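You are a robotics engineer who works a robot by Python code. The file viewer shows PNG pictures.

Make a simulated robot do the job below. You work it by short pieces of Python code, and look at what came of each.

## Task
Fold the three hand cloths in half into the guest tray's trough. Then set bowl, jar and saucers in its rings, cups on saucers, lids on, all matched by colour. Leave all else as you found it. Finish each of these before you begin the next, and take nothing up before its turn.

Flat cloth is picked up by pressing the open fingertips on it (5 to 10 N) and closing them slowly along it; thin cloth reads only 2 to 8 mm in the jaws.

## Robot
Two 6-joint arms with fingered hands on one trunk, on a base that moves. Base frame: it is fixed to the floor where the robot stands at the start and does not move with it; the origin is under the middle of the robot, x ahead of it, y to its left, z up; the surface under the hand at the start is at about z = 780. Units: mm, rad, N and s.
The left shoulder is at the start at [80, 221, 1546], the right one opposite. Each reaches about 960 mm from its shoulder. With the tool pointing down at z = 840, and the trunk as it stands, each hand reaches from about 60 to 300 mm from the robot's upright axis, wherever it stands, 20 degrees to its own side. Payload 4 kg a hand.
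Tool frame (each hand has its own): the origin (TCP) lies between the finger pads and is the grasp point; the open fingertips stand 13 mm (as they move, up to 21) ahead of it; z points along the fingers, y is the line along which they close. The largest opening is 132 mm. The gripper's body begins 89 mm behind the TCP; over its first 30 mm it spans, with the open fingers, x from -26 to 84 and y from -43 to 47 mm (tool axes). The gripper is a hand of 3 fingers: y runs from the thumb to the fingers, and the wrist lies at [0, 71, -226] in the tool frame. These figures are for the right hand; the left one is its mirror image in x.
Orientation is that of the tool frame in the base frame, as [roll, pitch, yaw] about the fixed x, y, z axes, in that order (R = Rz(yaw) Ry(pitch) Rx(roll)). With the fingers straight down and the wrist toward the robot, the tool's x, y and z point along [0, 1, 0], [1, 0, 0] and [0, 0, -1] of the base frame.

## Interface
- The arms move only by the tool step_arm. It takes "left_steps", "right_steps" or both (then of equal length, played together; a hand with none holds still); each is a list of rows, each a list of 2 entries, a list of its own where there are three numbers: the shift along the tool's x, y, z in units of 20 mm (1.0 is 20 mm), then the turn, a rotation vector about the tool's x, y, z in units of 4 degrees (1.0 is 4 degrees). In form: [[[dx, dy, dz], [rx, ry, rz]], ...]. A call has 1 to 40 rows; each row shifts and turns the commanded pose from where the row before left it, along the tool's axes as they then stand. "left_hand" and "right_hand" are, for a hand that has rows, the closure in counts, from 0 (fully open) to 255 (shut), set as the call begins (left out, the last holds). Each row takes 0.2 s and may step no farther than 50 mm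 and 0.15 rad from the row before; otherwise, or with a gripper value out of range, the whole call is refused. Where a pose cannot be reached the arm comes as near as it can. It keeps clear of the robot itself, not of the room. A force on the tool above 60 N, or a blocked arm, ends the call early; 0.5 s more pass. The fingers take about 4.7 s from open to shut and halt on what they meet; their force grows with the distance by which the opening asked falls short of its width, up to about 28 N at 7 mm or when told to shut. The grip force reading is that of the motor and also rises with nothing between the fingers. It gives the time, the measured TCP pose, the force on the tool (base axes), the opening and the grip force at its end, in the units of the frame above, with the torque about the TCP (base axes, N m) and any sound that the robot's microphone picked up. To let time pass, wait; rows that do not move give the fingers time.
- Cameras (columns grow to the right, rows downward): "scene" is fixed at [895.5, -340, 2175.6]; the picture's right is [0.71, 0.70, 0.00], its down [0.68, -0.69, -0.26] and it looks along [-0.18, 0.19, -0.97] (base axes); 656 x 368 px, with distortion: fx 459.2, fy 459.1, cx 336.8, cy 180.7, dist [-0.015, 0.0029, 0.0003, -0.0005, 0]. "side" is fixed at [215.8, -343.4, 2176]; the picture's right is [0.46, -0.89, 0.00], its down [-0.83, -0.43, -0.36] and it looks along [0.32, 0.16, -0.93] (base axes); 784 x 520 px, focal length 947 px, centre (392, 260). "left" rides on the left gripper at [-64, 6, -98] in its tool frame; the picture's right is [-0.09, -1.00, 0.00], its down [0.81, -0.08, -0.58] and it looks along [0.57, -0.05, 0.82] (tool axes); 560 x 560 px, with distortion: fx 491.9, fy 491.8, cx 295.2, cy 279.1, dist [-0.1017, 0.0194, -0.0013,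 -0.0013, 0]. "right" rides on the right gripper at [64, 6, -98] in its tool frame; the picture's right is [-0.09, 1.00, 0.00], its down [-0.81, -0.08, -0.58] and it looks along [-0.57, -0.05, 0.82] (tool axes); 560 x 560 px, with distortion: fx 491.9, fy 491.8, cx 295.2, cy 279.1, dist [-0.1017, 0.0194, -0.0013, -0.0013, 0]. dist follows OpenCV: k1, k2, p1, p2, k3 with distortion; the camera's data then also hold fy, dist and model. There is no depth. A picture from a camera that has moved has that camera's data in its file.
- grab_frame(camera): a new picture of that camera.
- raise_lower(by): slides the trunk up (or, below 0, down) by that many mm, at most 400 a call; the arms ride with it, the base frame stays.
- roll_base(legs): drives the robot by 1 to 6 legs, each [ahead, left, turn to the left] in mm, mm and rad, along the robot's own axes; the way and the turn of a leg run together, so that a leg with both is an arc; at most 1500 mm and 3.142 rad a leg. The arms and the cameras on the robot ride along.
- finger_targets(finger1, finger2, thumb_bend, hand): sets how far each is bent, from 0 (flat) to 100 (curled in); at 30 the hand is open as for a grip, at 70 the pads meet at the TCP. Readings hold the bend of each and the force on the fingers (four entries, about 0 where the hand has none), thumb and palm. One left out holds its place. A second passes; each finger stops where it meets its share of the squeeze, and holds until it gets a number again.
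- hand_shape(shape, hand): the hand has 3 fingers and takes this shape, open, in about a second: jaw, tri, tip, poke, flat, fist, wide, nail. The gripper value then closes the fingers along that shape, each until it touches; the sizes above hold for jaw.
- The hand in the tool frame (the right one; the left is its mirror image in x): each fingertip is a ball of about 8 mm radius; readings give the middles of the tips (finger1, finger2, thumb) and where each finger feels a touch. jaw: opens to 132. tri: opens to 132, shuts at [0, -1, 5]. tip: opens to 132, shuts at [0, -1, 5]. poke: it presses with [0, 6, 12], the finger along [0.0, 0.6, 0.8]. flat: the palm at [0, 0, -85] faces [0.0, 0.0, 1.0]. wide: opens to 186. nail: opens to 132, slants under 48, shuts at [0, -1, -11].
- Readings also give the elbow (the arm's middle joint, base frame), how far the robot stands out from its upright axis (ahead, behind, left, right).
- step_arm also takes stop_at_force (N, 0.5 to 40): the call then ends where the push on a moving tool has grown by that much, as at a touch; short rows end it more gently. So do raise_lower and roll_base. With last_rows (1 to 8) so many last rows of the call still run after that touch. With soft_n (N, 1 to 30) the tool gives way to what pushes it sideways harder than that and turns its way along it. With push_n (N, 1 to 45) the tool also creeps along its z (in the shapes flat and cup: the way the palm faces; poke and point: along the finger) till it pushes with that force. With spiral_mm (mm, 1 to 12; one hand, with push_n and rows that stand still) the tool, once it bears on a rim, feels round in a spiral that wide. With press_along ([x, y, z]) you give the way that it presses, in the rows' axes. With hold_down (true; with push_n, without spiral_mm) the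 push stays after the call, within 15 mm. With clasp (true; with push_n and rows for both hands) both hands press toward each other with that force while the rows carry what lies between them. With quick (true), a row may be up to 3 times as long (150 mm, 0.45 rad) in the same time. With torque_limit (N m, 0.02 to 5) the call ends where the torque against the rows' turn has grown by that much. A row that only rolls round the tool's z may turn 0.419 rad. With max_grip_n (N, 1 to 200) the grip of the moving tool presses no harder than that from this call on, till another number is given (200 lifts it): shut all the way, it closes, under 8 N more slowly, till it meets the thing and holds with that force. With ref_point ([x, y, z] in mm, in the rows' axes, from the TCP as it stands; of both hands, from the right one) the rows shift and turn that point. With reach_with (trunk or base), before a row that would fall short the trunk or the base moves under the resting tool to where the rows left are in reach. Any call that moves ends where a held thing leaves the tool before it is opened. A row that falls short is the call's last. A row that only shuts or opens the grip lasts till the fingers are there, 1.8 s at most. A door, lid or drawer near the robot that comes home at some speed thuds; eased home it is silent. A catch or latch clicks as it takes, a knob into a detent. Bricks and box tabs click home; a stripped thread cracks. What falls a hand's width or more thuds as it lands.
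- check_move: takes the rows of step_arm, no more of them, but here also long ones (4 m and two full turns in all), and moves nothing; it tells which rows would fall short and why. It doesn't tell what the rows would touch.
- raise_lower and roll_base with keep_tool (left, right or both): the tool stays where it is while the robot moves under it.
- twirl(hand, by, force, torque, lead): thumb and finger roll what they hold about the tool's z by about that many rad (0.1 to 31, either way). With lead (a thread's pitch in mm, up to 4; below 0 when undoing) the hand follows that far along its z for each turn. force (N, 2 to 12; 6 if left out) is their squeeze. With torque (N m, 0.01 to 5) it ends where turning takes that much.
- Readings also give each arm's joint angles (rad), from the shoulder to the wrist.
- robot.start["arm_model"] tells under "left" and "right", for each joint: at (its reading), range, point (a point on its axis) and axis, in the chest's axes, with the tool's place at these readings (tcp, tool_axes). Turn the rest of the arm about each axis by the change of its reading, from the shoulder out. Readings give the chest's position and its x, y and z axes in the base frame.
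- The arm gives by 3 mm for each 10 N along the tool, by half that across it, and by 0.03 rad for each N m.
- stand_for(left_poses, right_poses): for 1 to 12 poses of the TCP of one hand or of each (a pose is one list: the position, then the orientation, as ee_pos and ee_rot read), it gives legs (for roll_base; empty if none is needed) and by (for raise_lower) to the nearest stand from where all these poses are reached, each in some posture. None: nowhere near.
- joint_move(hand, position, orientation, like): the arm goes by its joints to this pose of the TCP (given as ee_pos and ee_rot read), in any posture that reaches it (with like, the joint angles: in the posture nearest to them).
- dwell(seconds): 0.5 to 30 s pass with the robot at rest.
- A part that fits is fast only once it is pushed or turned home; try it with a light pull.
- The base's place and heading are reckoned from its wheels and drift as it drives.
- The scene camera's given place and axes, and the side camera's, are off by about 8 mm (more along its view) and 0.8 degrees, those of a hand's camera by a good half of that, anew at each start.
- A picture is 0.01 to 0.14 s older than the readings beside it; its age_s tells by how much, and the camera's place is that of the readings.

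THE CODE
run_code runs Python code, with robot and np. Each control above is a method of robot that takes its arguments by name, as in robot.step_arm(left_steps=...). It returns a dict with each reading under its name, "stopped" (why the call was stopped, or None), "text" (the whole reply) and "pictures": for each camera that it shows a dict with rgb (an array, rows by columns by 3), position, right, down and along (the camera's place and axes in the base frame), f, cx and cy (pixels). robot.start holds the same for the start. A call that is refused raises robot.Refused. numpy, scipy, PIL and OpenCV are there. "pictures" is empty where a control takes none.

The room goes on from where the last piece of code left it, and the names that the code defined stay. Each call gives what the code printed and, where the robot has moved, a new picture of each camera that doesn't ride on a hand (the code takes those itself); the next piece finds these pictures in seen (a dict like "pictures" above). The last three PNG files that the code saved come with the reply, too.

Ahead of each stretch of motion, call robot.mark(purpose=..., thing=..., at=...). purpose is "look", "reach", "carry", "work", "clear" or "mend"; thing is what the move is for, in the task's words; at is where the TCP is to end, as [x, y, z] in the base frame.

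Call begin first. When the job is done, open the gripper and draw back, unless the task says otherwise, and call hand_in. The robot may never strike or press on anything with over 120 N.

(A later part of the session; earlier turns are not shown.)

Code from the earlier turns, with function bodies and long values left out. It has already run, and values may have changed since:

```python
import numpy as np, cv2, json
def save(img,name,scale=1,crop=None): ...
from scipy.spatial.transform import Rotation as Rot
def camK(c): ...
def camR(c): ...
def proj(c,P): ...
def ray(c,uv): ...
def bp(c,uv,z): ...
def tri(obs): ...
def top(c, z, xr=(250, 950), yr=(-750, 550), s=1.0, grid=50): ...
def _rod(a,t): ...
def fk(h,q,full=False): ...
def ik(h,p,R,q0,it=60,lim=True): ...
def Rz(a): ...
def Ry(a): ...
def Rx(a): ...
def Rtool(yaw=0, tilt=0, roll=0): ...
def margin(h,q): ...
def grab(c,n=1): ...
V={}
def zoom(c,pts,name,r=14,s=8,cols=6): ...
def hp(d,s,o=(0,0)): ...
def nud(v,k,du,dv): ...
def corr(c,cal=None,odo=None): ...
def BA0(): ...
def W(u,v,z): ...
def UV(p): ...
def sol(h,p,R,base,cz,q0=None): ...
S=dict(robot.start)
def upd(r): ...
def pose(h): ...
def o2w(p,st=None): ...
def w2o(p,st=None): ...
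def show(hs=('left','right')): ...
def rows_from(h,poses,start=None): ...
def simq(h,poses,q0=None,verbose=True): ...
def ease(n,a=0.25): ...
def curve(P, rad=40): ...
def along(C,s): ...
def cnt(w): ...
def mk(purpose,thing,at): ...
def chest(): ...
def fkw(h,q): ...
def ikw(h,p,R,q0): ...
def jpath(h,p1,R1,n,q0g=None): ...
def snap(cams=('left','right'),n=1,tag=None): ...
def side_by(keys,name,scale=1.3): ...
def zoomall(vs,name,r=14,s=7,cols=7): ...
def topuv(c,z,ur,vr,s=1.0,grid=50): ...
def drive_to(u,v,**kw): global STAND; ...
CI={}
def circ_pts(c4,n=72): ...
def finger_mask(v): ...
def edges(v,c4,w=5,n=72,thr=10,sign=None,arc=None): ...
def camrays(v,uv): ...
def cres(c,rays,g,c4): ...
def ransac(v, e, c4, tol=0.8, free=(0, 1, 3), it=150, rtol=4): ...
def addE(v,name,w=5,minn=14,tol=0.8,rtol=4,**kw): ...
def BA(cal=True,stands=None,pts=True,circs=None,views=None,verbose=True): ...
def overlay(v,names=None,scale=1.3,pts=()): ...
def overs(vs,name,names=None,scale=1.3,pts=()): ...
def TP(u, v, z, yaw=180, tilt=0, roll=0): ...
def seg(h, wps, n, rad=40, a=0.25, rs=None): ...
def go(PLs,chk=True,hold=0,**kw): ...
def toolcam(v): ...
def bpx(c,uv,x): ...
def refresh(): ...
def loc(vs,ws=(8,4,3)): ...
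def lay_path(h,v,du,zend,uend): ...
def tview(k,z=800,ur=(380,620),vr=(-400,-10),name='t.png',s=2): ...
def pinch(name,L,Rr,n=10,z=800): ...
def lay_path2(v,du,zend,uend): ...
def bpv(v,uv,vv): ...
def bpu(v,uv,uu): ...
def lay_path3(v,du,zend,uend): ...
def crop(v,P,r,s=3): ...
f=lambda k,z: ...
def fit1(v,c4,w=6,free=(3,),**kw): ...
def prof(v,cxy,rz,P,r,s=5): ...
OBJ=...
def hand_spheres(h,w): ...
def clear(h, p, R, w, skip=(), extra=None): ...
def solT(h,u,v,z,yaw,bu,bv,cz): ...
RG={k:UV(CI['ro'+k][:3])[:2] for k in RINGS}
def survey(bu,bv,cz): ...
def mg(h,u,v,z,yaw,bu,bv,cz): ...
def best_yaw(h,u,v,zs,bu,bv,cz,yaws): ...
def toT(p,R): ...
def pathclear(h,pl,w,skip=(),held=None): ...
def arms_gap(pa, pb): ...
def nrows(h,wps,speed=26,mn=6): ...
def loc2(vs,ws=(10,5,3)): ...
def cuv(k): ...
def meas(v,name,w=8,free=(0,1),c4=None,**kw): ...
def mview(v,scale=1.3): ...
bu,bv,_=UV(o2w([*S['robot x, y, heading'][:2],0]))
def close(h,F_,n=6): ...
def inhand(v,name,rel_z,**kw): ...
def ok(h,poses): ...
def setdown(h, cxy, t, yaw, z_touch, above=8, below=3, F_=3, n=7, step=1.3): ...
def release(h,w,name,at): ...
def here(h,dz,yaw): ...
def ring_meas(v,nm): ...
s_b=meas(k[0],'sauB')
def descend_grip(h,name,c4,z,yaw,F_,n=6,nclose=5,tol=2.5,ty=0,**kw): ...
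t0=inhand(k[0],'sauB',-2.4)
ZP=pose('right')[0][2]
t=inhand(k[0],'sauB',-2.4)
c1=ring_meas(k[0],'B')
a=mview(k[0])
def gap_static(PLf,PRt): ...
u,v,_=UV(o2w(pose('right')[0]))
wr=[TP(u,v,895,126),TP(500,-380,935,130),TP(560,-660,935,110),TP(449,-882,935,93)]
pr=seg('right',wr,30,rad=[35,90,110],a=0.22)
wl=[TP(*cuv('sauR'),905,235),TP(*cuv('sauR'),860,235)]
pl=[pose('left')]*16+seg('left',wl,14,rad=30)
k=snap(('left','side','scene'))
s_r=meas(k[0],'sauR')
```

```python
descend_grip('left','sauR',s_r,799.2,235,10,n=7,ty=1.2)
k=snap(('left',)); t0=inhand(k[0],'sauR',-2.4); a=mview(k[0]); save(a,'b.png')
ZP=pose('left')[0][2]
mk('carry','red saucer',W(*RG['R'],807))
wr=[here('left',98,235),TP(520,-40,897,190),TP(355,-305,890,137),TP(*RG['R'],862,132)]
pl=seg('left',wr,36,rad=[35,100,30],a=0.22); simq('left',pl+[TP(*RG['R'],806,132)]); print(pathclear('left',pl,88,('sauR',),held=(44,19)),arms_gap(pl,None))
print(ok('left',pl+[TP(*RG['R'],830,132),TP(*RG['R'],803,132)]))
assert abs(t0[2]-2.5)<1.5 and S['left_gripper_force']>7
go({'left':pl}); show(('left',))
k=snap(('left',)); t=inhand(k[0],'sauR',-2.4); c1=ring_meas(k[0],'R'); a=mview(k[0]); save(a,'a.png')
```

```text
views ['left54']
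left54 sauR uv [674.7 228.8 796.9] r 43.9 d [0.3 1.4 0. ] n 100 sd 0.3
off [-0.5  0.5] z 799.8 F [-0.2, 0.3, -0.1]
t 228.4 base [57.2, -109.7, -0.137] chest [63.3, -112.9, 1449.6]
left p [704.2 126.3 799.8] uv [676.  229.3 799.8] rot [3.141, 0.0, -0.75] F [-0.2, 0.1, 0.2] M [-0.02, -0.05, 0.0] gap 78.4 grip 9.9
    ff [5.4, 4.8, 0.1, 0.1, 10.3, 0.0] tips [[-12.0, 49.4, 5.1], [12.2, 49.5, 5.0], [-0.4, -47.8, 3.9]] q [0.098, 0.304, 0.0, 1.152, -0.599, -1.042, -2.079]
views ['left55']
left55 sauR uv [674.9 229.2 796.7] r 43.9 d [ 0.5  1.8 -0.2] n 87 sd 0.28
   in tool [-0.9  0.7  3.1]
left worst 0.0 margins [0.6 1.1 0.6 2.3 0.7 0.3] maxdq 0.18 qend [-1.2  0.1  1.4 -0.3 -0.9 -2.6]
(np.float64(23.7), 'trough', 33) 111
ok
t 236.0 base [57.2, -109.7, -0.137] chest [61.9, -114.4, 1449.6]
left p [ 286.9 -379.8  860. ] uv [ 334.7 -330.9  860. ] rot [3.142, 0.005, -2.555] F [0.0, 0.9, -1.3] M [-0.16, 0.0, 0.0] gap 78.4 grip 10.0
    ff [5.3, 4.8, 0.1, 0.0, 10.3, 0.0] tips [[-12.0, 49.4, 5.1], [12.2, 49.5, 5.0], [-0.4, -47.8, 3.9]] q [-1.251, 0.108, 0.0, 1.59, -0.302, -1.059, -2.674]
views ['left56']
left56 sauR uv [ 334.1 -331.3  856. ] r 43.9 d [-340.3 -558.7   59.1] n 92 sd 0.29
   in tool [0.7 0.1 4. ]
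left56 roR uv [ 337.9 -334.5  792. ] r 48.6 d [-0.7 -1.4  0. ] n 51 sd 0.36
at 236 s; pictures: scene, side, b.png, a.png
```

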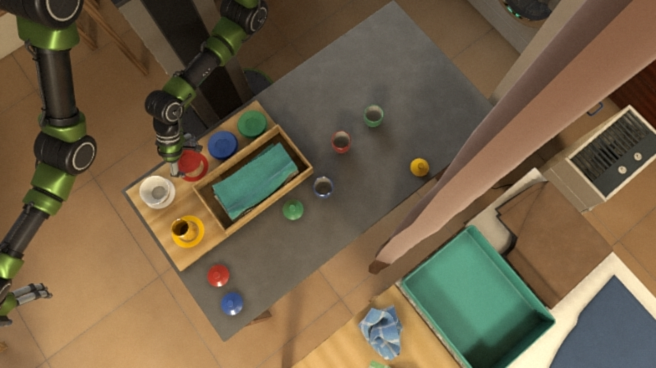

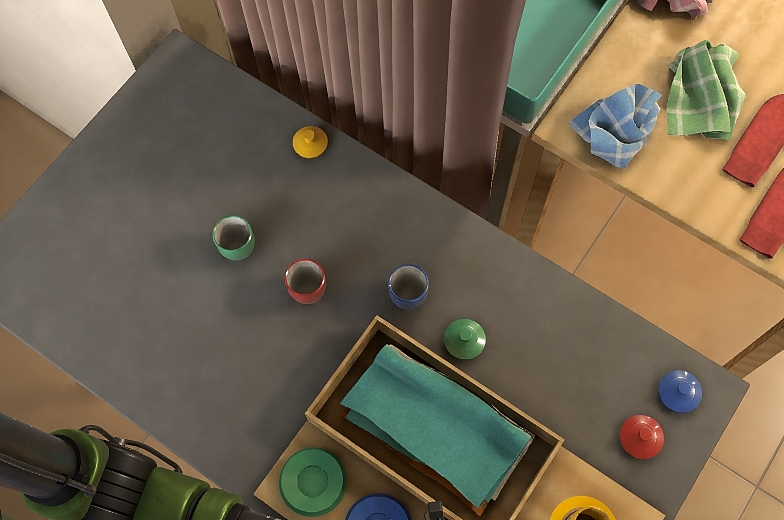

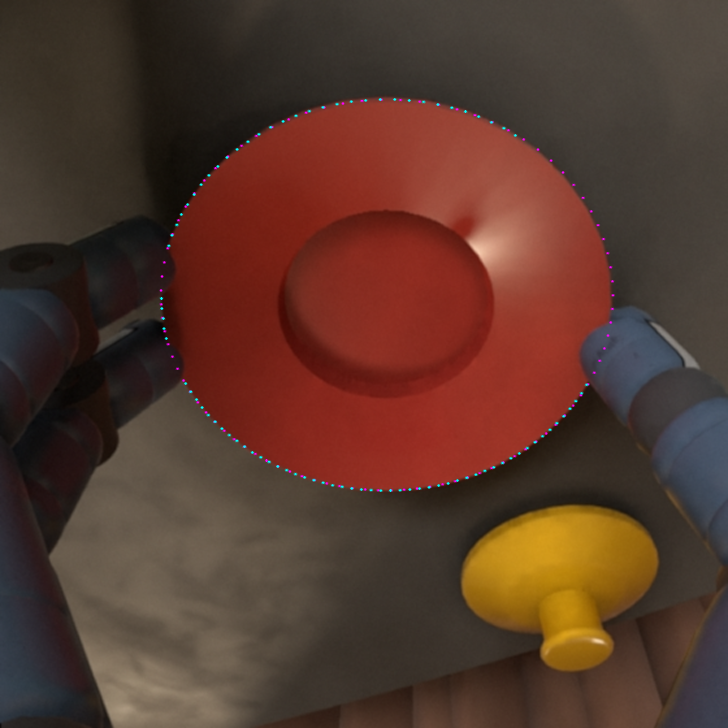

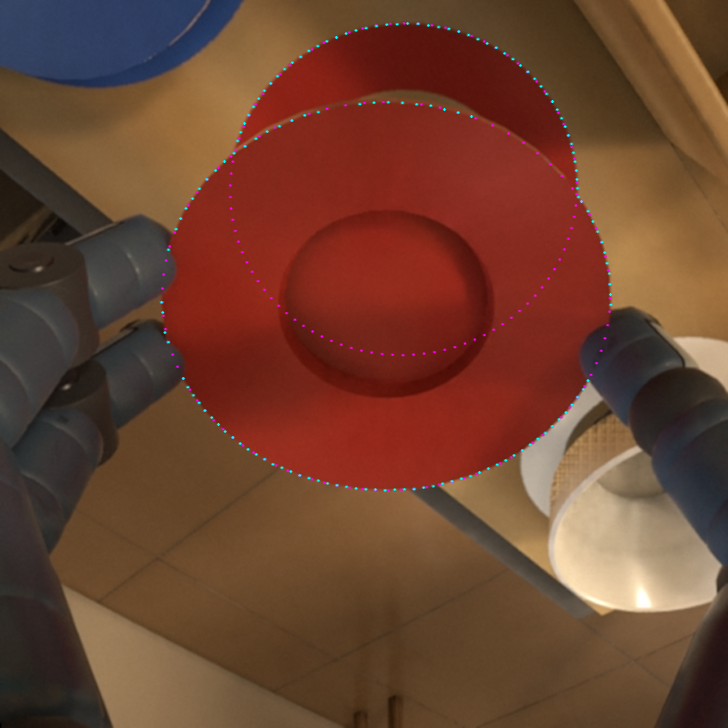

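```python
MOUNT={}
for h,vs in(('left',['left4','left5','left6','left11','left18','left55','left54']),('right',['right4','right5','right6','right11','right32','right39','right44'])):
    ps=[];Rs=[]
    for v in vs:
        s_=V[v]['S']; p=np.array(s_[h+'_ee_pos']); R=Rot.from_euler('xyz',s_[h+'_ee_rot']).as_matrix()
        ps.append(R.T@(V[v]['position']-p)); Rs.append(camR(V[v])@R)
    MOUNT[h]=(np.median(ps,0),Rot.from_matrix(np.array(Rs)).mean().as_matrix()); print(h,np.array(ps).T)
def sync(v):
    h=V[v]['name']; mp,mR=MOUNT[h]; R=camR(V[v]).T@mR; p=V[v]['position']-R@mp
    d=p-np.array(S[h+'_ee_pos'])
    if np.abs(d).max()>0.4: print('   settled by',d)
    S[h+'_ee_pos']=p.tolist(); S[h+'_ee_rot']=Rot.from_matrix(R).as_euler('xyz').round(4).tolist()
_snap=snap
def snap(cams=('left','right'),n=1):
    out=_snap(cams,n)
    for v in out:
        if V[v]['name'] in('left','right'): sync(v)
    return out
k=snap(('left',)); t=inhand(k[0],'sauR',-3); c1=ring_meas(k[0],'R')
t=(t+t0)/2
r=setdown('left',c1[:2],t,132,ZP+7.4)
k=snap(('left',)); inhand(k[0],'sauR',-3); meas(k[0],'roR'); save(mview(k[0]),'a.png')
```

```text
left [[-63.3 -63.1 -63.3 -63.1 -63.  -64.1 -64.1]
 [  6.7   6.5   6.5   6.5   6.6   6.7   6.7]
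 [-97.4 -97.6 -97.3 -97.5 -97.7 -97.4 -97.4]]
right [[ 63.4  63.6  63.3  63.5  63.3  63.4  63.3]
 [  5.8   5.8   5.9   5.7   5.7   5.8   5.8]
 [-98.5 -98.3 -98.4 -98.4 -98.3 -98.4 -98.4]]
views ['left57']
   settled by [ 0.1 -0.7  0.1]
left57 sauR uv [ 334.1 -331.3  856. ] r 43.9 d [-340.3 -558.6   59.1] n 93 sd 0.33
   in tool [0.4 0.8 4. ]
left57 roR uv [ 337.9 -334.5  792. ] r 48.6 d [-0.7 -1.4  0. ] n 51 sd 0.35
err [-0.1  0.  -0.1]
STOPPED: stopped in row 9 (left hand): the force on the tool changed by as much as was asked; the commanded pose now lies on the row's line, as far along as the tool got
t 240.3 base [57.2, -109.7, -0.137] chest [61.9, -114.3, 1449.5]
left p [ 289.7 -384.5  807.6] uv [ 338.2 -335.2  807.6] rot [3.142, -0.003, -2.555] F [0.0, 0.6, -0.2] M [-0.01, -0.01, 0.02] gap 78.4 grip 10.2
    ff [5.6, 5.1, 0.0, 0.0, 10.4, 0.1] tips [[-12.0, 49.4, 5.1], [12.2, 49.5, 5.0], [-0.4, -47.8, 3.9]] q [-1.243, 0.131, 0.0, 1.408, -0.321, -0.904, -2.625]
views ['left58']
   settled by [ 0.3 -0.9  0.1]
left58 sauR uv [ 337.9 -335.4  804.2] r 43.9 d [-336.5 -562.8    7.3] n 97 sd 0.27
   in tool [0.2 0.9 3.5]
left58 roR uv [ 338.2 -334.4  792. ] r 48.6 d [-0.4 -1.3  0. ] n 31 sd 0.67
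at 240 s; pictures: scene, side, a.png
```

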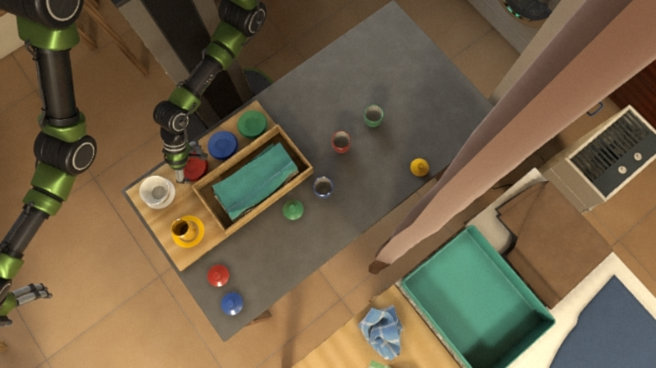

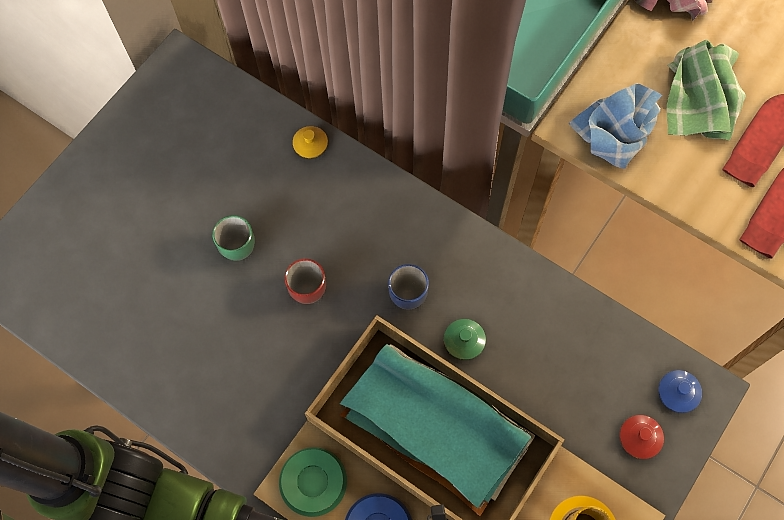

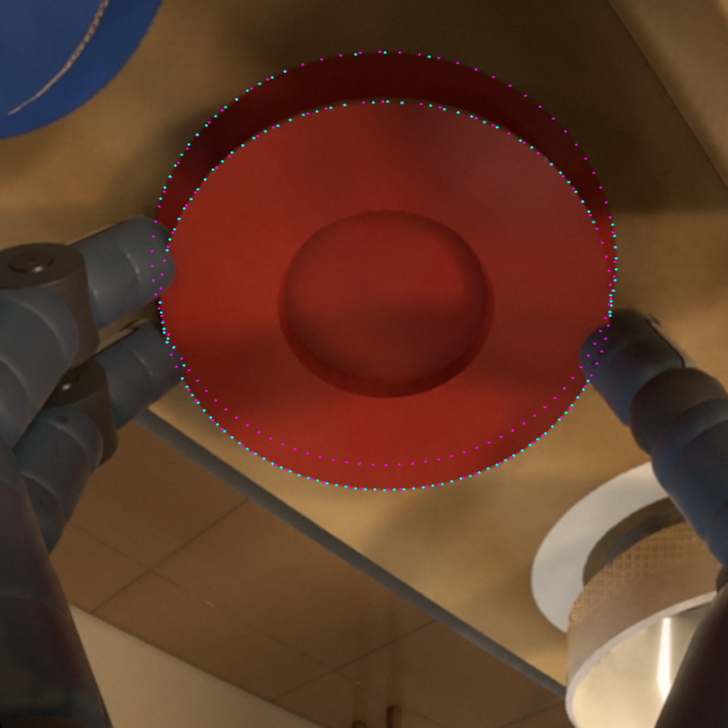

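```python
snap=_snap
release('left',100,'red saucer',W(*RG['R'],880))
OBJ['sauR']=[*RG['R'],44,805]; CI['sauR']=np.r_[CI['roR'][:2],804.3,43.8]
for nm in 'RBG':
    print(nm,[(y,int(clear('left',np.array([*cuv('cup'+nm),829]),Rtool(y),78,('cup'+nm,))[0]),round(float(min(mg('left',*cuv('cup'+nm),z,y,bu,bv,1450) for z in(829,925))),2)) for y in range(180,250,10)])
    print('  place',[(y,int(clear('left',np.array([*RG[nm],841]),Rtool(y),78,('sau'+nm,))[0]),round(float(min(mg('left',*RG[nm],z,y,bu,bv,1450) for z in(841,925))),2)) for y in range(130,200,10)])
mk('reach','red cup',W(*cuv('cupR'),829))
u,v,_=UV(o2w(pose('left')[0]))
wr=[TP(u,v,890,132),TP(550,40,905,198),TP(*cuv('cupR'),885,205)]
pl=seg('left',wr,28,rad=[40,30],a=0.22); simq('left',pl+[TP(*cuv('cupR'),829,205)]); print(pathclear('left',pl[3:],100),arms_gap(pl,None))
go({'left':pl}); show(('left',))
k=snap(('left','side','scene')); c_r=meas(k[0],'cupR'); meas(k[0],'cupR',free=(0,1,2)); save(mview(k[0]),'a.png')
CI['jar']=np.r_[CI['roY'][:2],863.5,23.5]
for nm in('sauR','sauB','sauG','bowl','jar'): meas(k[2],nm,w=2.5)
save(topuv(corr(V[k[2]]),804,(250,620),(-560,-20),2.4,0),'t.png')
```

```text
t 242.2 base [57.2, -109.7, -0.137] chest [61.8, -114.3, 1449.6]
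left p [ 289.7 -384.6  807.5] uv [ 338.2 -335.3  807.5] rot [3.142, -0.003, -2.555] F [-0.4, -0.1, -0.5] M [-0.01, -0.08, 0.03] gap 98.1 grip 0.0
    ff [0.1, 0.1, 0.1, 0.0, 0.1, 0.0] tips [[-11.2, 58.2, 5.1], [12.0, 57.6, 5.0], [-0.5, -59.1, 4.3]] q [-1.243, 0.131, 0.0, 1.408, -0.321, -0.902, -2.623]
R [(180, 73, 0.2), (190, 75, 0.4), (200, 77, 0.59), (210, 73, 0.62), (220, 67, 0.53), (230, 60, 0.44), (240, 52, 0.33)]
  place [(130, 28, 0.42), (140, 22, 0.61), (150, 17, 0.59), (160, 14, 0.57), (170, 12, 0.48), (180, 11, 0.38), (190, 12, 0.28)]
B [(180, 4, 0.47), (190, 3, 0.66), (200, 3, 0.67), (210, 5, 0.59), (220, 9, 0.5), (230, 14, 0.4), (240, 20, 0.31)]
  place [(130, 28, 0.3), (140, 22, 0.5), (150, 17, 0.54), (160, 14, 0.57), (170, 12, 0.47), (180, 11, 0.37), (190, 12, 0.27)]
G [(180, 92, -1.0), (190, 84, -1.0), (200, 75, 0.23), (210, 65, 0.44), (220, 56, 0.63), (230, 48, 0.61), (240, 42, 0.52)]
  place [(130, 28, -1.0), (140, 22, 0.3), (150, 17, 0.31), (160, 14, 0.32), (170, 11, 0.34), (180, 11, 0.36), (190, 11, 0.36)]
left worst 0.0 margins [0.6 1.  0.6 2.4 0.7 0.3] maxdq 0.16 qend [-0.2 -0.   1.7 -0.4 -1.1 -2.4]
(np.float64(24.0), 'trough', 0) 110
t 248.3 base [57.2, -109.7, -0.137] chest [62.5, -113.2, 1449.6]
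left p [577.1  -7.8 885.2] uv [569.2  78.5 885.2] rot [-3.142, 0.002, -1.272] F [-0.2, -0.2, 0.1] M [0.05, -0.03, 0.02] gap 98.1 grip 0.1
    ff [0.1, 0.1, 0.1, 0.1, 0.0, 0.1] tips [[-11.2, 58.2, 5.1], [12.0, 57.6, 5.0], [-0.5, -59.1, 4.3]] q [-0.211, -0.054, 0.0, 1.847, -0.426, -1.232, -2.466]
views ['left59', 'side59', 'scene59']
left59 cupR uv [570.5  78.3 842.3] r 26.8 d [-0.3  0.9  0. ] n 120 sd 0.18
left59 cupR uv [570.6  78.2 841.9] r 26.8 d [-0.2  0.7 -0.4] n 120 sd 0.18
scene59 sauR uv [ 343.6 -336.2  804.3] r 43.8 d [ 4.9 -3.1  0. ] n 81 sd 0.44
scene59 sauB uv [ 338.3 -218.1  804.3] r 43.8 d [-0.5  0.4  0. ] n 103 sd 0.28
scene59 sauG uv [ 338.7 -103.5  804.3] r 43.8 d [-0.1  0.5  0. ] n 98 sd 0.35
scene59 bowl uv [ 340.6 -462.7  829.6] r 44.8 d [-3.4 -0.5  0. ] n 95 sd 0.3
scene59 jar uv [ 500.3 -456.8  863.5] r 23.5 d [-0.   0.2  0. ] n 120 sd 0.17
at 248 s; pictures: scene, side, a.png, t.png
```

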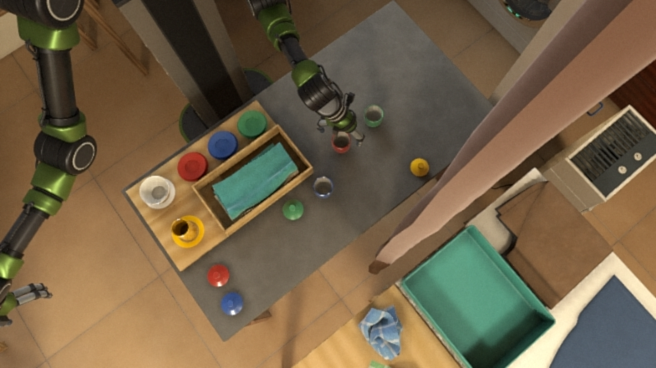

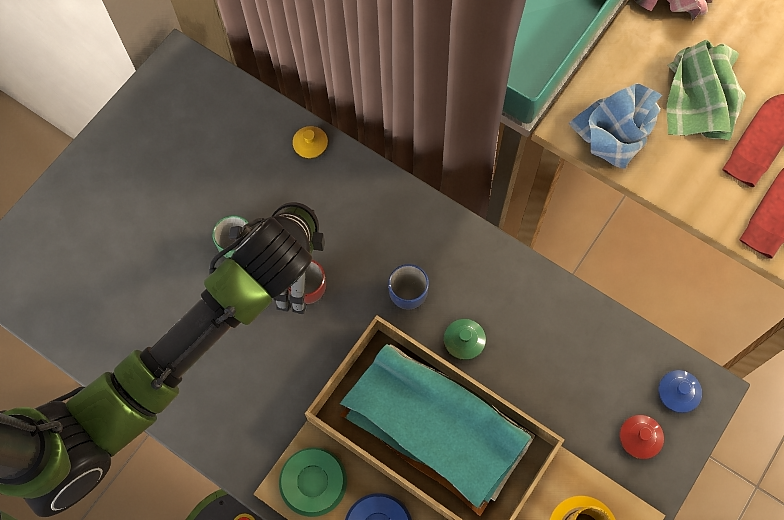

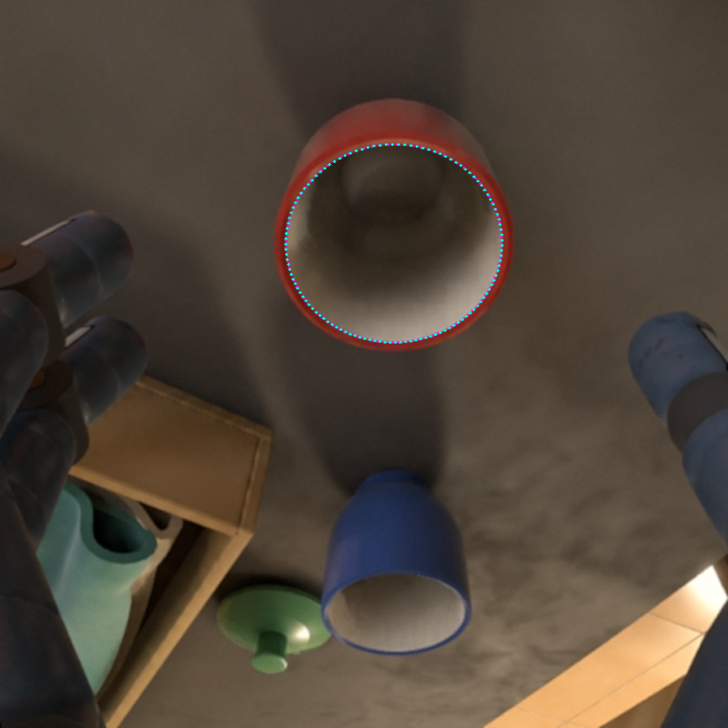

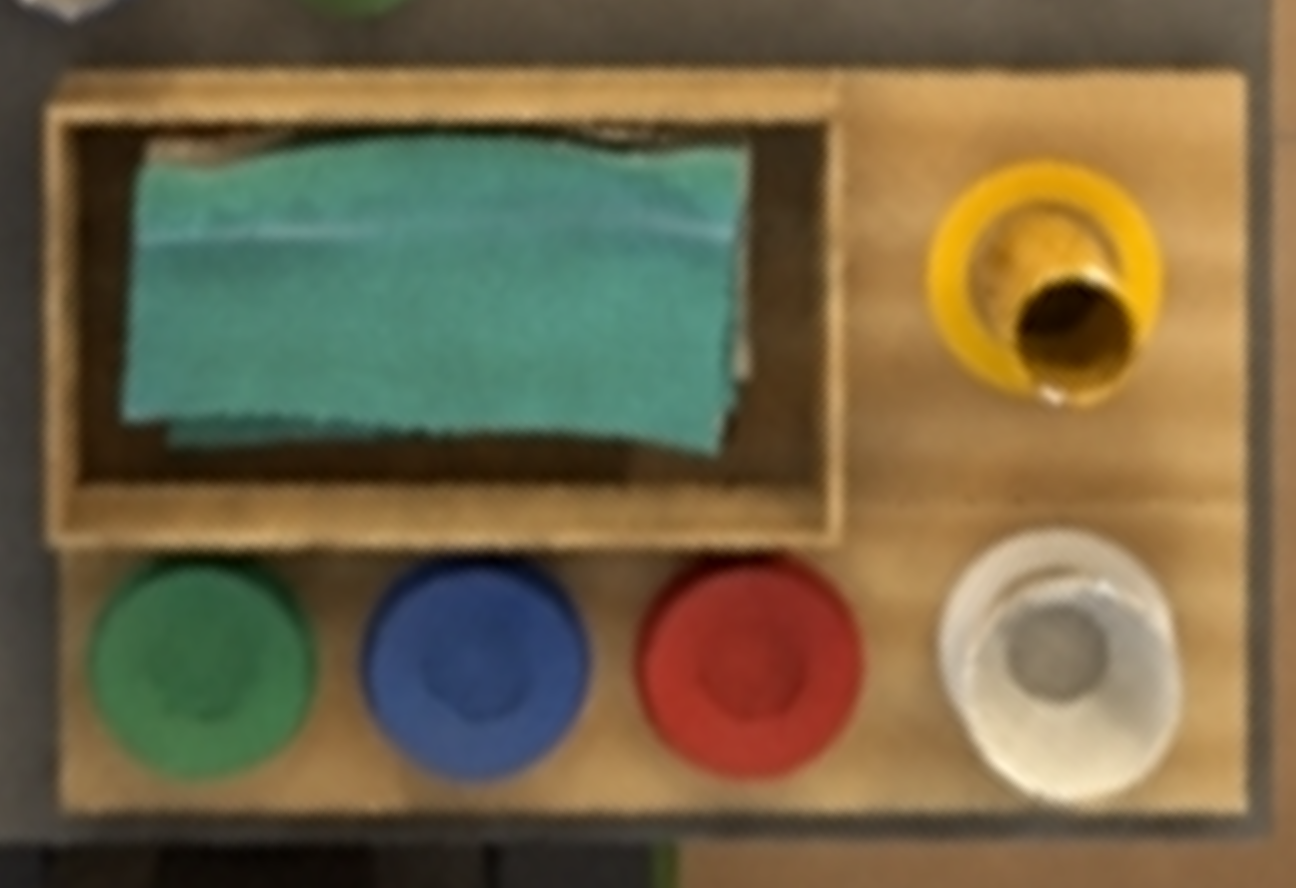

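```python
def descend_grip(h,name,c4,z,yaw,F_,n=6,nclose=5,tol=2.5,ty=0,w=None,**kw):
    u,v,_=UV(c4[:3]); p,R=TP(u,v,z,yaw); p=p-R@[0,ty,0]; p0,_=pose(h); mid=p.copy(); mid[2]=z+0.55*(p0[2]-z)
    r=go({h:seg(h,[(mid,R),(p,R)],n,rad=10,a=0.4)},**({} if w is None else {h+'_hand':cnt(w)}))
    k=snap((h,)); b=meas(k[0],name,c4=c4,w=5,**kw); off=b[:2]-o2w(pose(h)[0]+R@[0,ty,0])[:2]; print('off',off,'z',pose(h)[0][2],'F',S[h+'_wrist_force'])
    if r['stopped'] or np.linalg.norm(off)>tol:
        save(mview(k[0]),'a.png'); raise RuntimeError('not centred')
    close(h,F_,nclose)
CN=dict(R='red',G='green',B='blue',Y='yellow')
for nm in 'RGB': CI['well'+nm]=np.r_[CI['ro'+nm][:2],796.3,22.3]
def cup_carry(nm,c4,y0,y1,via,n):
    global ZP
    descend_grip('left','cup'+nm,c4,828,y0,10,n=6,ty=1.2,w=78)
    k=snap(('left',)); t0=inhand(k[0],'cup'+nm,14.3); save(mview(k[0]),'b.png')
    ZP=pose('left')[0][2]
    mk('carry',CN[nm]+' cup',W(*RG[nm],840))
    wr=[here('left',90,y0)]+via+[TP(*RG[nm],888,y1)]
    pl=seg('left',wr,n,rad=35,a=0.25); simq('left',pl+[TP(*RG[nm],838,y1)]); pc=pathclear('left',pl,62,('cup'+nm,),held=(31,48)); print(pc,arms_gap(pl,None))
    assert abs(t0[2]+14.3)<1.5 and S['left_gripper_force']>7 and pc[0]>8
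    go({'left':pl}); show(('left',))
    k=snap(('left',)); t=inhand(k[0],'cup'+nm,14.3); c1=meas(k[0],'sau'+nm,w=6); 
    try: c2=meas(k[0],'well'+nm,w=5,thr=3)
    except Exception as e: c2=None
    save(mview(k[0]),'a.png'); return t,c1,c2
t,c1,c2=cup_carry('R',c_r,205,140,[TP(352,-308,915,144)],30)
```

```text
views ['left60']
left60 cupR uv [570.6  78.4 842.3] r 26.8 d [-0.2  1.   0. ] n 120 sd 0.41
off [-0.4  0.6] z 828.4 F [-0.4, 0.2, -0.2]
t 252.1 base [57.2, -109.7, -0.137] chest [62.5, -113.2, 1449.6]
left p [580.   -8.3 828.4] uv [572.2  78.4 828.4] rot [-3.138, -0.004, -1.281] F [-0.3, 0.4, -0.4] M [-0.08, -0.07, 0.02] gap 53.0 grip 10.0
    ff [4.9, 4.7, 0.1, 0.1, 9.4, 0.0] tips [[-12.4, 35.0, 5.3], [11.8, 34.9, 5.0], [0.5, -34.0, 3.4]] q [-0.208, -0.054, 0.0, 1.681, -0.449, -1.072, -2.398]
views ['left61']
left61 cupR uv [570.3  77.9 841.8] r 26.8 d [-0.5  0.4 -0.5] n 120 sd 0.25
   in tool [ -0.2   1.9 -13.4]
left worst 0.0 margins [0.6 1.  0.6 2.4 0.7 0.4] maxdq 0.14 qend [-1.3  0.1  1.5 -0.4 -1.  -2.5]
(np.float64(27.4), 'trough', 22) 92
t 258.6 base [57.2, -109.7, -0.137] chest [61.8, -114.4, 1449.6]
left p [ 290.6 -383.2  887.5] uv [ 338.9 -333.7  887.5] rot [3.14, 0.003, -2.41] F [-0.1, 0.4, -1.2] M [-0.06, -0.01, 0.01] gap 53.0 grip 9.4
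    ff [4.8, 4.6, 0.0, 0.0, 9.3, 0.0] tips [[-12.4, 35.0, 5.3], [11.8, 34.9, 5.0], [0.5, -34.0, 3.4]] q [-1.264, 0.136, 0.0, 1.634, -0.382, -1.182, -2.539]
views ['left62']
left62 cupR uv [ 337.8 -333.2  900.7] r 26.8 d [-233.  -410.6   58.3] n 120 sd 0.22
   in tool [  0.2   1.2 -13.2]
left62 sauR uv [ 337.8 -334.9  804.3] r 43.8 d [-0.8 -1.9  0. ] n 58 sd 0.29
left62 wellR uv [ 337.6 -335.2  796.3] r 22.3 d [-1.  -2.1  0. ] n 59 sd 0.63
at 259 s; pictures: scene, side, b.png, a.png
```

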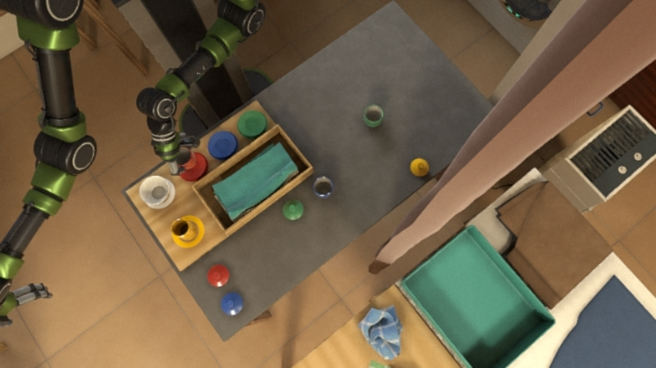

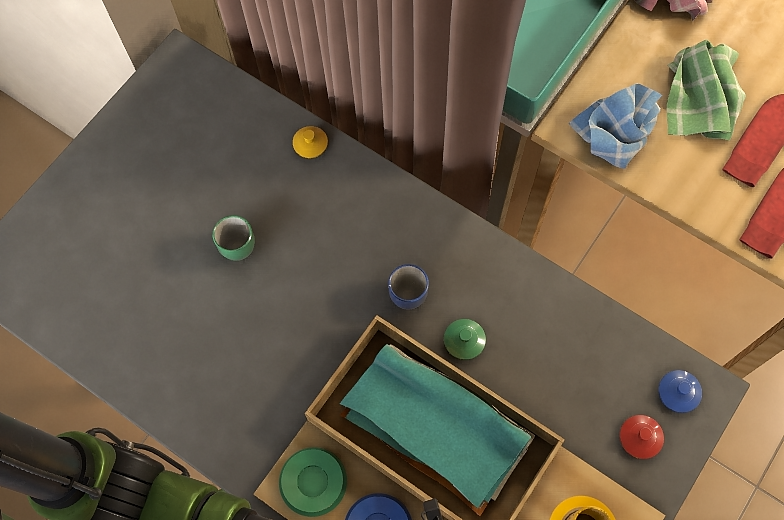

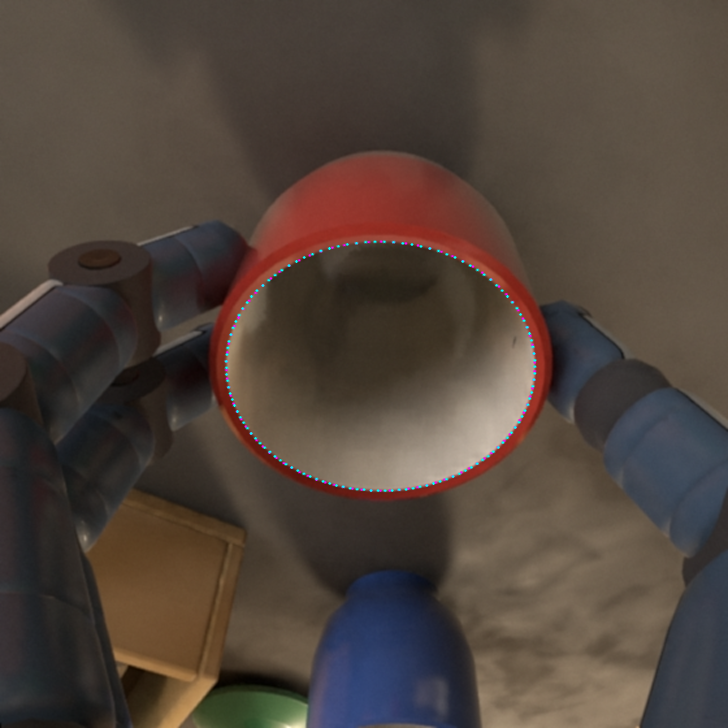

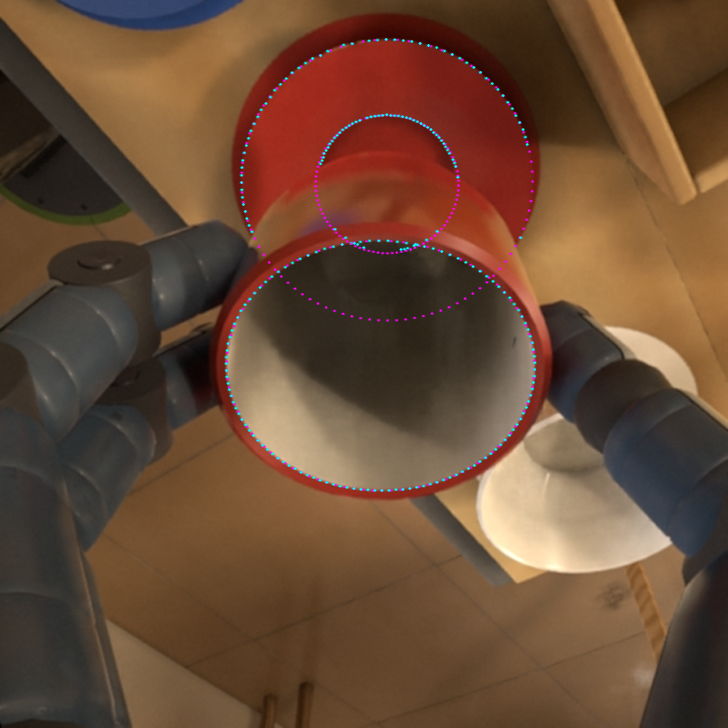

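```python
r=setdown('left',c1[:2],t,140,ZP+11.8,above=8,below=4)
k=snap(('left',)); tt=inhand(k[0],'cupR',13.5); meas(k[0],'sauR'); save(mview(k[0]),'a.png'); print('rise',pose('left')[0][2]-ZP)
```

```text
err [ 0.3 -0.1 -0.4]
STOPPED: stopped in row 9 (left hand): the force on the tool changed by as much as was asked; the commanded pose now lies on the row's line, as far along as the tool got
t 262.6 base [57.2, -109.7, -0.137] chest [61.9, -114.3, 1449.5]
left p [ 290.4 -385.7  841.4] uv [ 339.1 -336.2  841.4] rot [-3.138, -0.005, -2.409] F [-0.2, 0.6, 0.0] M [-0.04, -0.02, 0.03] gap 53.0 grip 9.7
    ff [4.9, 4.6, 0.1, 0.0, 9.2, 0.1] tips [[-12.4, 35.0, 5.3], [11.8, 34.9, 5.0], [0.5, -34.0, 3.4]] q [-1.264, 0.134, 0.0, 1.501, -0.407, -1.049, -2.477]
views ['left63']
left63 cupR uv [ 338.1 -335.6  854.8] r 26.8 d [-232.8 -413.    12.4] n 120 sd 0.2
   in tool [  0.2   1.1 -13.4]
left63 sauR uv [ 338.1 -334.9  804.3] r 43.8 d [-0.6 -1.8  0. ] n 49 sd 0.35
rise 13.0
at 263 s; pictures: scene, side, a.png
```

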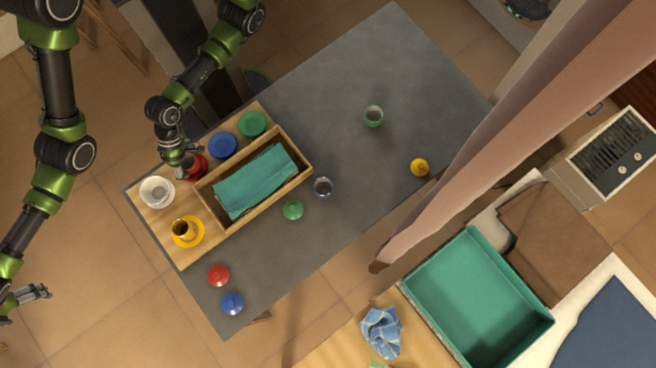

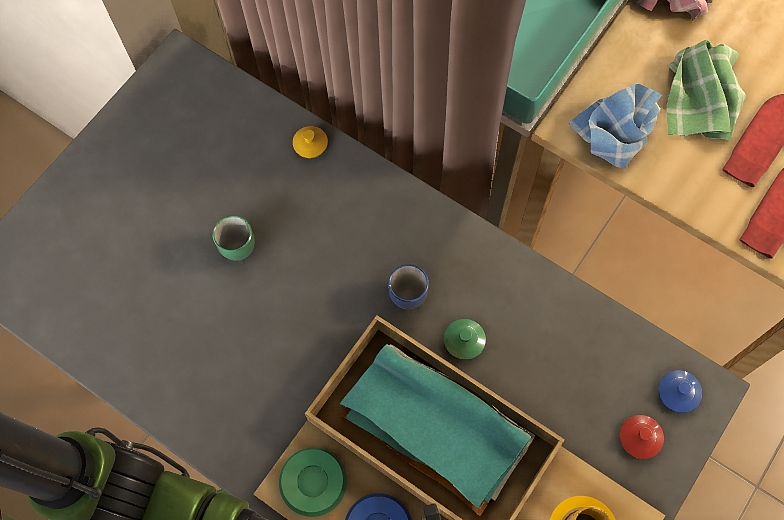

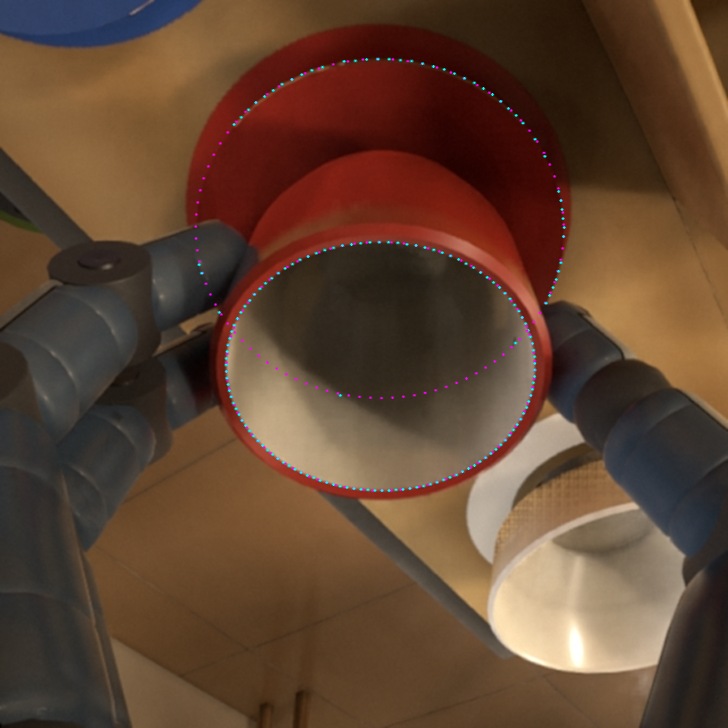

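```python
def cup_done(nm,t):
    release('left',78,CN[nm]+' cup',W(*RG[nm],905))
    OBJ['cup'+nm]=[*RG[nm],31,856]
    p,R=pose('left'); CI['cup'+nm]=np.r_[o2w(p+R@[t[0],t[1],0])[:2],854.8,26.8]
cup_done('R',tt)
mk('reach','blue cup',W(*cuv('cupB'),828))
wr=[here('left',66,140),TP(630,-75,908,222),TP(*cuv('cupB'),885,232)]
pl=seg('left',wr,27,rad=[35,25],a=0.22); simq('left',pl+[TP(*cuv('cupB'),828,232)]); print(pathclear('left',pl[4:],78),arms_gap(pl,None))
go({'left':pl}); show(('left',))
k=snap(('left','side','scene')); c_b=meas(k[0],'cupB'); save(mview(k[0]),'a.png')
```

```text
t 264.8 base [57.2, -109.7, -0.137] chest [61.8, -114.3, 1449.6]
left p [ 290.4 -385.7  841.5] uv [ 339.1 -336.2  841.5] rot [-3.136, -0.005, -2.409] F [0.0, 0.3, 0.1] M [-0.04, -0.02, 0.02] gap 76.7 grip 0.1
    ff [0.0, 0.0, 0.0, 0.1, 0.0, 0.0] tips [[-12.6, 46.6, 5.7], [12.4, 47.4, 5.1], [0.2, -47.8, 3.7]] q [-1.264, 0.134, 0.0, 1.501, -0.408, -1.047, -2.475]
left worst 0.0 margins [0.6 1.3 0.8 2.2 0.5 0.4] maxdq 0.19 qend [-0.5  0.4  1.1 -0.7 -1.4 -1.7]
(np.float64(31.0), 'cupR', 0) 90
t 270.6 base [57.2, -109.7, -0.137] chest [63.1, -113.8, 1449.6]
left p [ 640.3 -152.4  883.9] uv [652.3 -55.7 883.9] rot [3.136, 0.002, -0.81] F [-1.0, -0.2, -0.3] M [0.04, -0.18, 0.02] gap 76.8 grip 0.1
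    ff [0.1, 0.0, 0.1, 0.0, 0.0, 0.0] tips [[-12.6, 46.6, 5.7], [12.4, 47.4, 5.1], [0.2, -47.8, 3.7]] q [-0.475, 0.358, 0.0, 1.321, -0.677, -1.529, -1.789]
views ['left64', 'side64', 'scene64']
left64 cupB uv [651.5 -55.3 842.3] r 26.8 d [-0.3 -0.1  0. ] n 120 sd 0.13
at 271 s; pictures: scene, side, a.png
```

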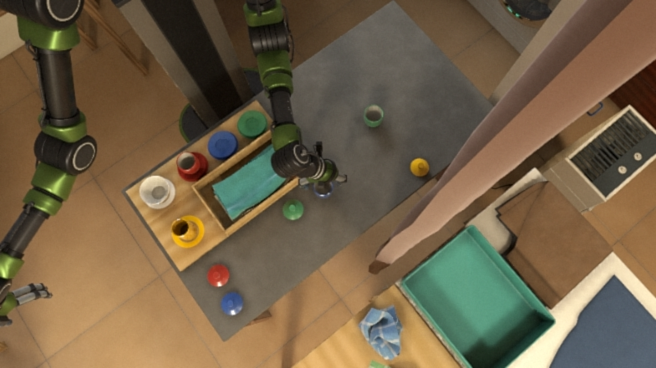

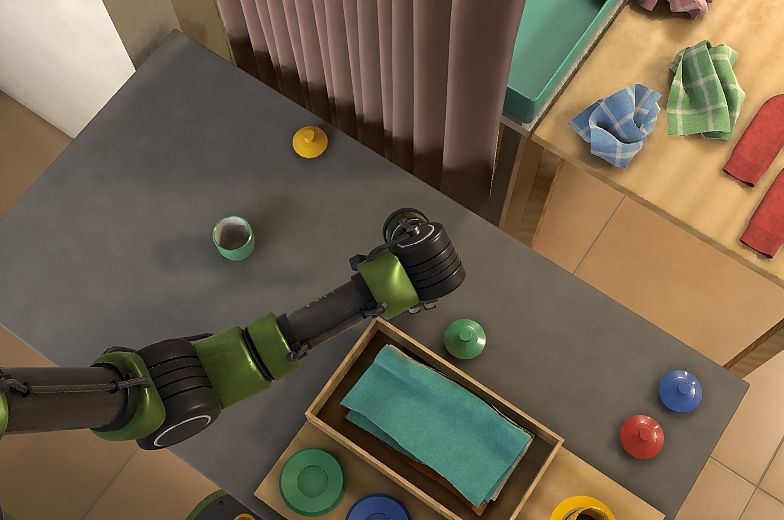

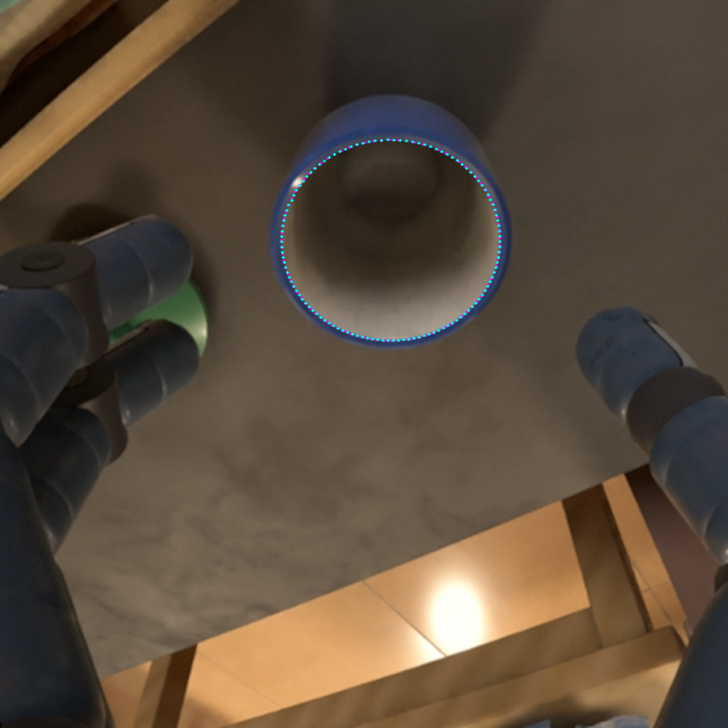

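```python
t,c1,c2=cup_carry('B',c_b,232,145,[TP(365,-205,916,152)],29)
a=mview([v for v in V if v.startswith('left')][-1])
if np.linalg.norm(c1[:2]-CI['roB'][:2])<3.5 and (c2 is None or np.linalg.norm(c1[:2]-c2[:2])<1.5):
    r=setdown('left',c1[:2],t,145,ZP+12.8,above=8,below=3)
    k=snap(('left',)); tt=inhand(k[0],'cupB',13.5); meas(k[0],'sauB'); save(np.hstack([a,mview(k[0])]),'a.png'); print('rise',pose('left')[0][2]-ZP)
```

```text
views ['left65']
left65 cupB uv [651.3 -55.2 842.3] r 26.8 d [-0.6  0.   0. ] n 120 sd 0.29
off [-0.7 -0.1] z 828.1 F [-0.2, 0.3, -0.9]
t 274.4 base [57.2, -109.7, -0.137] chest [63.1, -113.9, 1449.6]
left p [ 641.  -151.1  828.2] uv [652.8 -54.3 828.2] rot [-3.138, 0.003, -0.801] F [-0.1, 0.6, -0.9] M [-0.07, -0.07, -0.01] gap 51.9 grip 9.9
    ff [5.1, 4.5, 0.0, 0.1, 9.7, 0.1] tips [[-11.3, 34.3, 4.5], [12.2, 34.4, 5.6], [0.4, -34.9, 3.8]] q [-0.476, 0.375, 0.0, 1.131, -0.7, -1.401, -1.672]
views ['left66']
left66 cupB uv [651.6 -55.9 841.8] r 26.8 d [-0.3 -0.7 -0.5] n 117 sd 0.27
   in tool [ -0.    2.  -13.6]
left worst 0.0 margins [0.7 1.  0.6 2.2 0.4 0.4] maxdq 0.14 qend [-1.2 -0.1  1.8 -0.4 -1.1 -2.5]
(np.float64(20.3), 'trough', 0) 182
t 280.8 base [57.2, -109.7, -0.137] chest [61.8, -113.7, 1449.6]
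left p [ 306.1 -268.3  887.1] uv [ 337.9 -217.8  887.1] rot [-3.138, 0.002, -2.328] F [0.2, 0.3, -1.4] M [-0.05, 0.01, 0.01] gap 51.9 grip 9.9
    ff [4.9, 4.6, 0.1, 0.0, 9.7, 0.0] tips [[-11.3, 34.3, 4.5], [12.2, 34.4, 5.6], [0.4, -34.9, 3.8]] q [-1.175, -0.147, 0.0, 1.944, -0.377, -1.197, -2.555]
views ['left67']
left67 cupB uv [ 336.6 -217.5  900.8] r 26.8 d [-315.2 -162.3   58.4] n 120 sd 0.23
   in tool [  0.5   1.2 -13.7]
left67 sauB uv [ 337.3 -219.4  804.3] r 43.8 d [-1.5 -0.9  0. ] n 72 sd 0.3
left67 wellB uv [ 337.1 -219.7  796.3] r 22.3 d [-1.7 -1.2  0. ] n 57 sd 0.59
err [ 0.3  0.4 -0.1]
STOPPED: stopped in row 9 (left hand): the force on the tool changed by as much as was asked; the commanded pose now lies on the row's line, as far along as the tool got
t 285.2 base [57.2, -109.7, -0.137] chest [61.9, -113.7, 1449.5]
left p [ 306.5 -271.2  841.1] uv [ 338.7 -220.6  841.1] rot [-3.141, 0.002, -2.328] F [-0.1, -0.2, -0.4] M [0.02, -0.02, 0.03] gap 51.9 grip 10.0
    ff [4.9, 4.6, 0.1, 0.0, 9.6, 0.1] tips [[-11.3, 34.3, 4.5], [12.2, 34.4, 5.6], [0.4, -34.9, 3.8]] q [-1.175, -0.143, 0.0, 1.806, -0.398, -1.079, -2.503]
views ['left68']
left68 cupB uv [ 337.3 -220.6  854.7] r 26.8 d [-314.5 -165.4   12.4] n 120 sd 0.18
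   in tool [  0.8   1.2 -13.6]
left68 sauB uv [ 337.3 -219.3  804.3] r 43.8 d [-1.5 -0.8  0. ] n 44 sd 0.6
rise 12.899999999999977
at 285 s; pictures: scene, side, b.png, a.png
```

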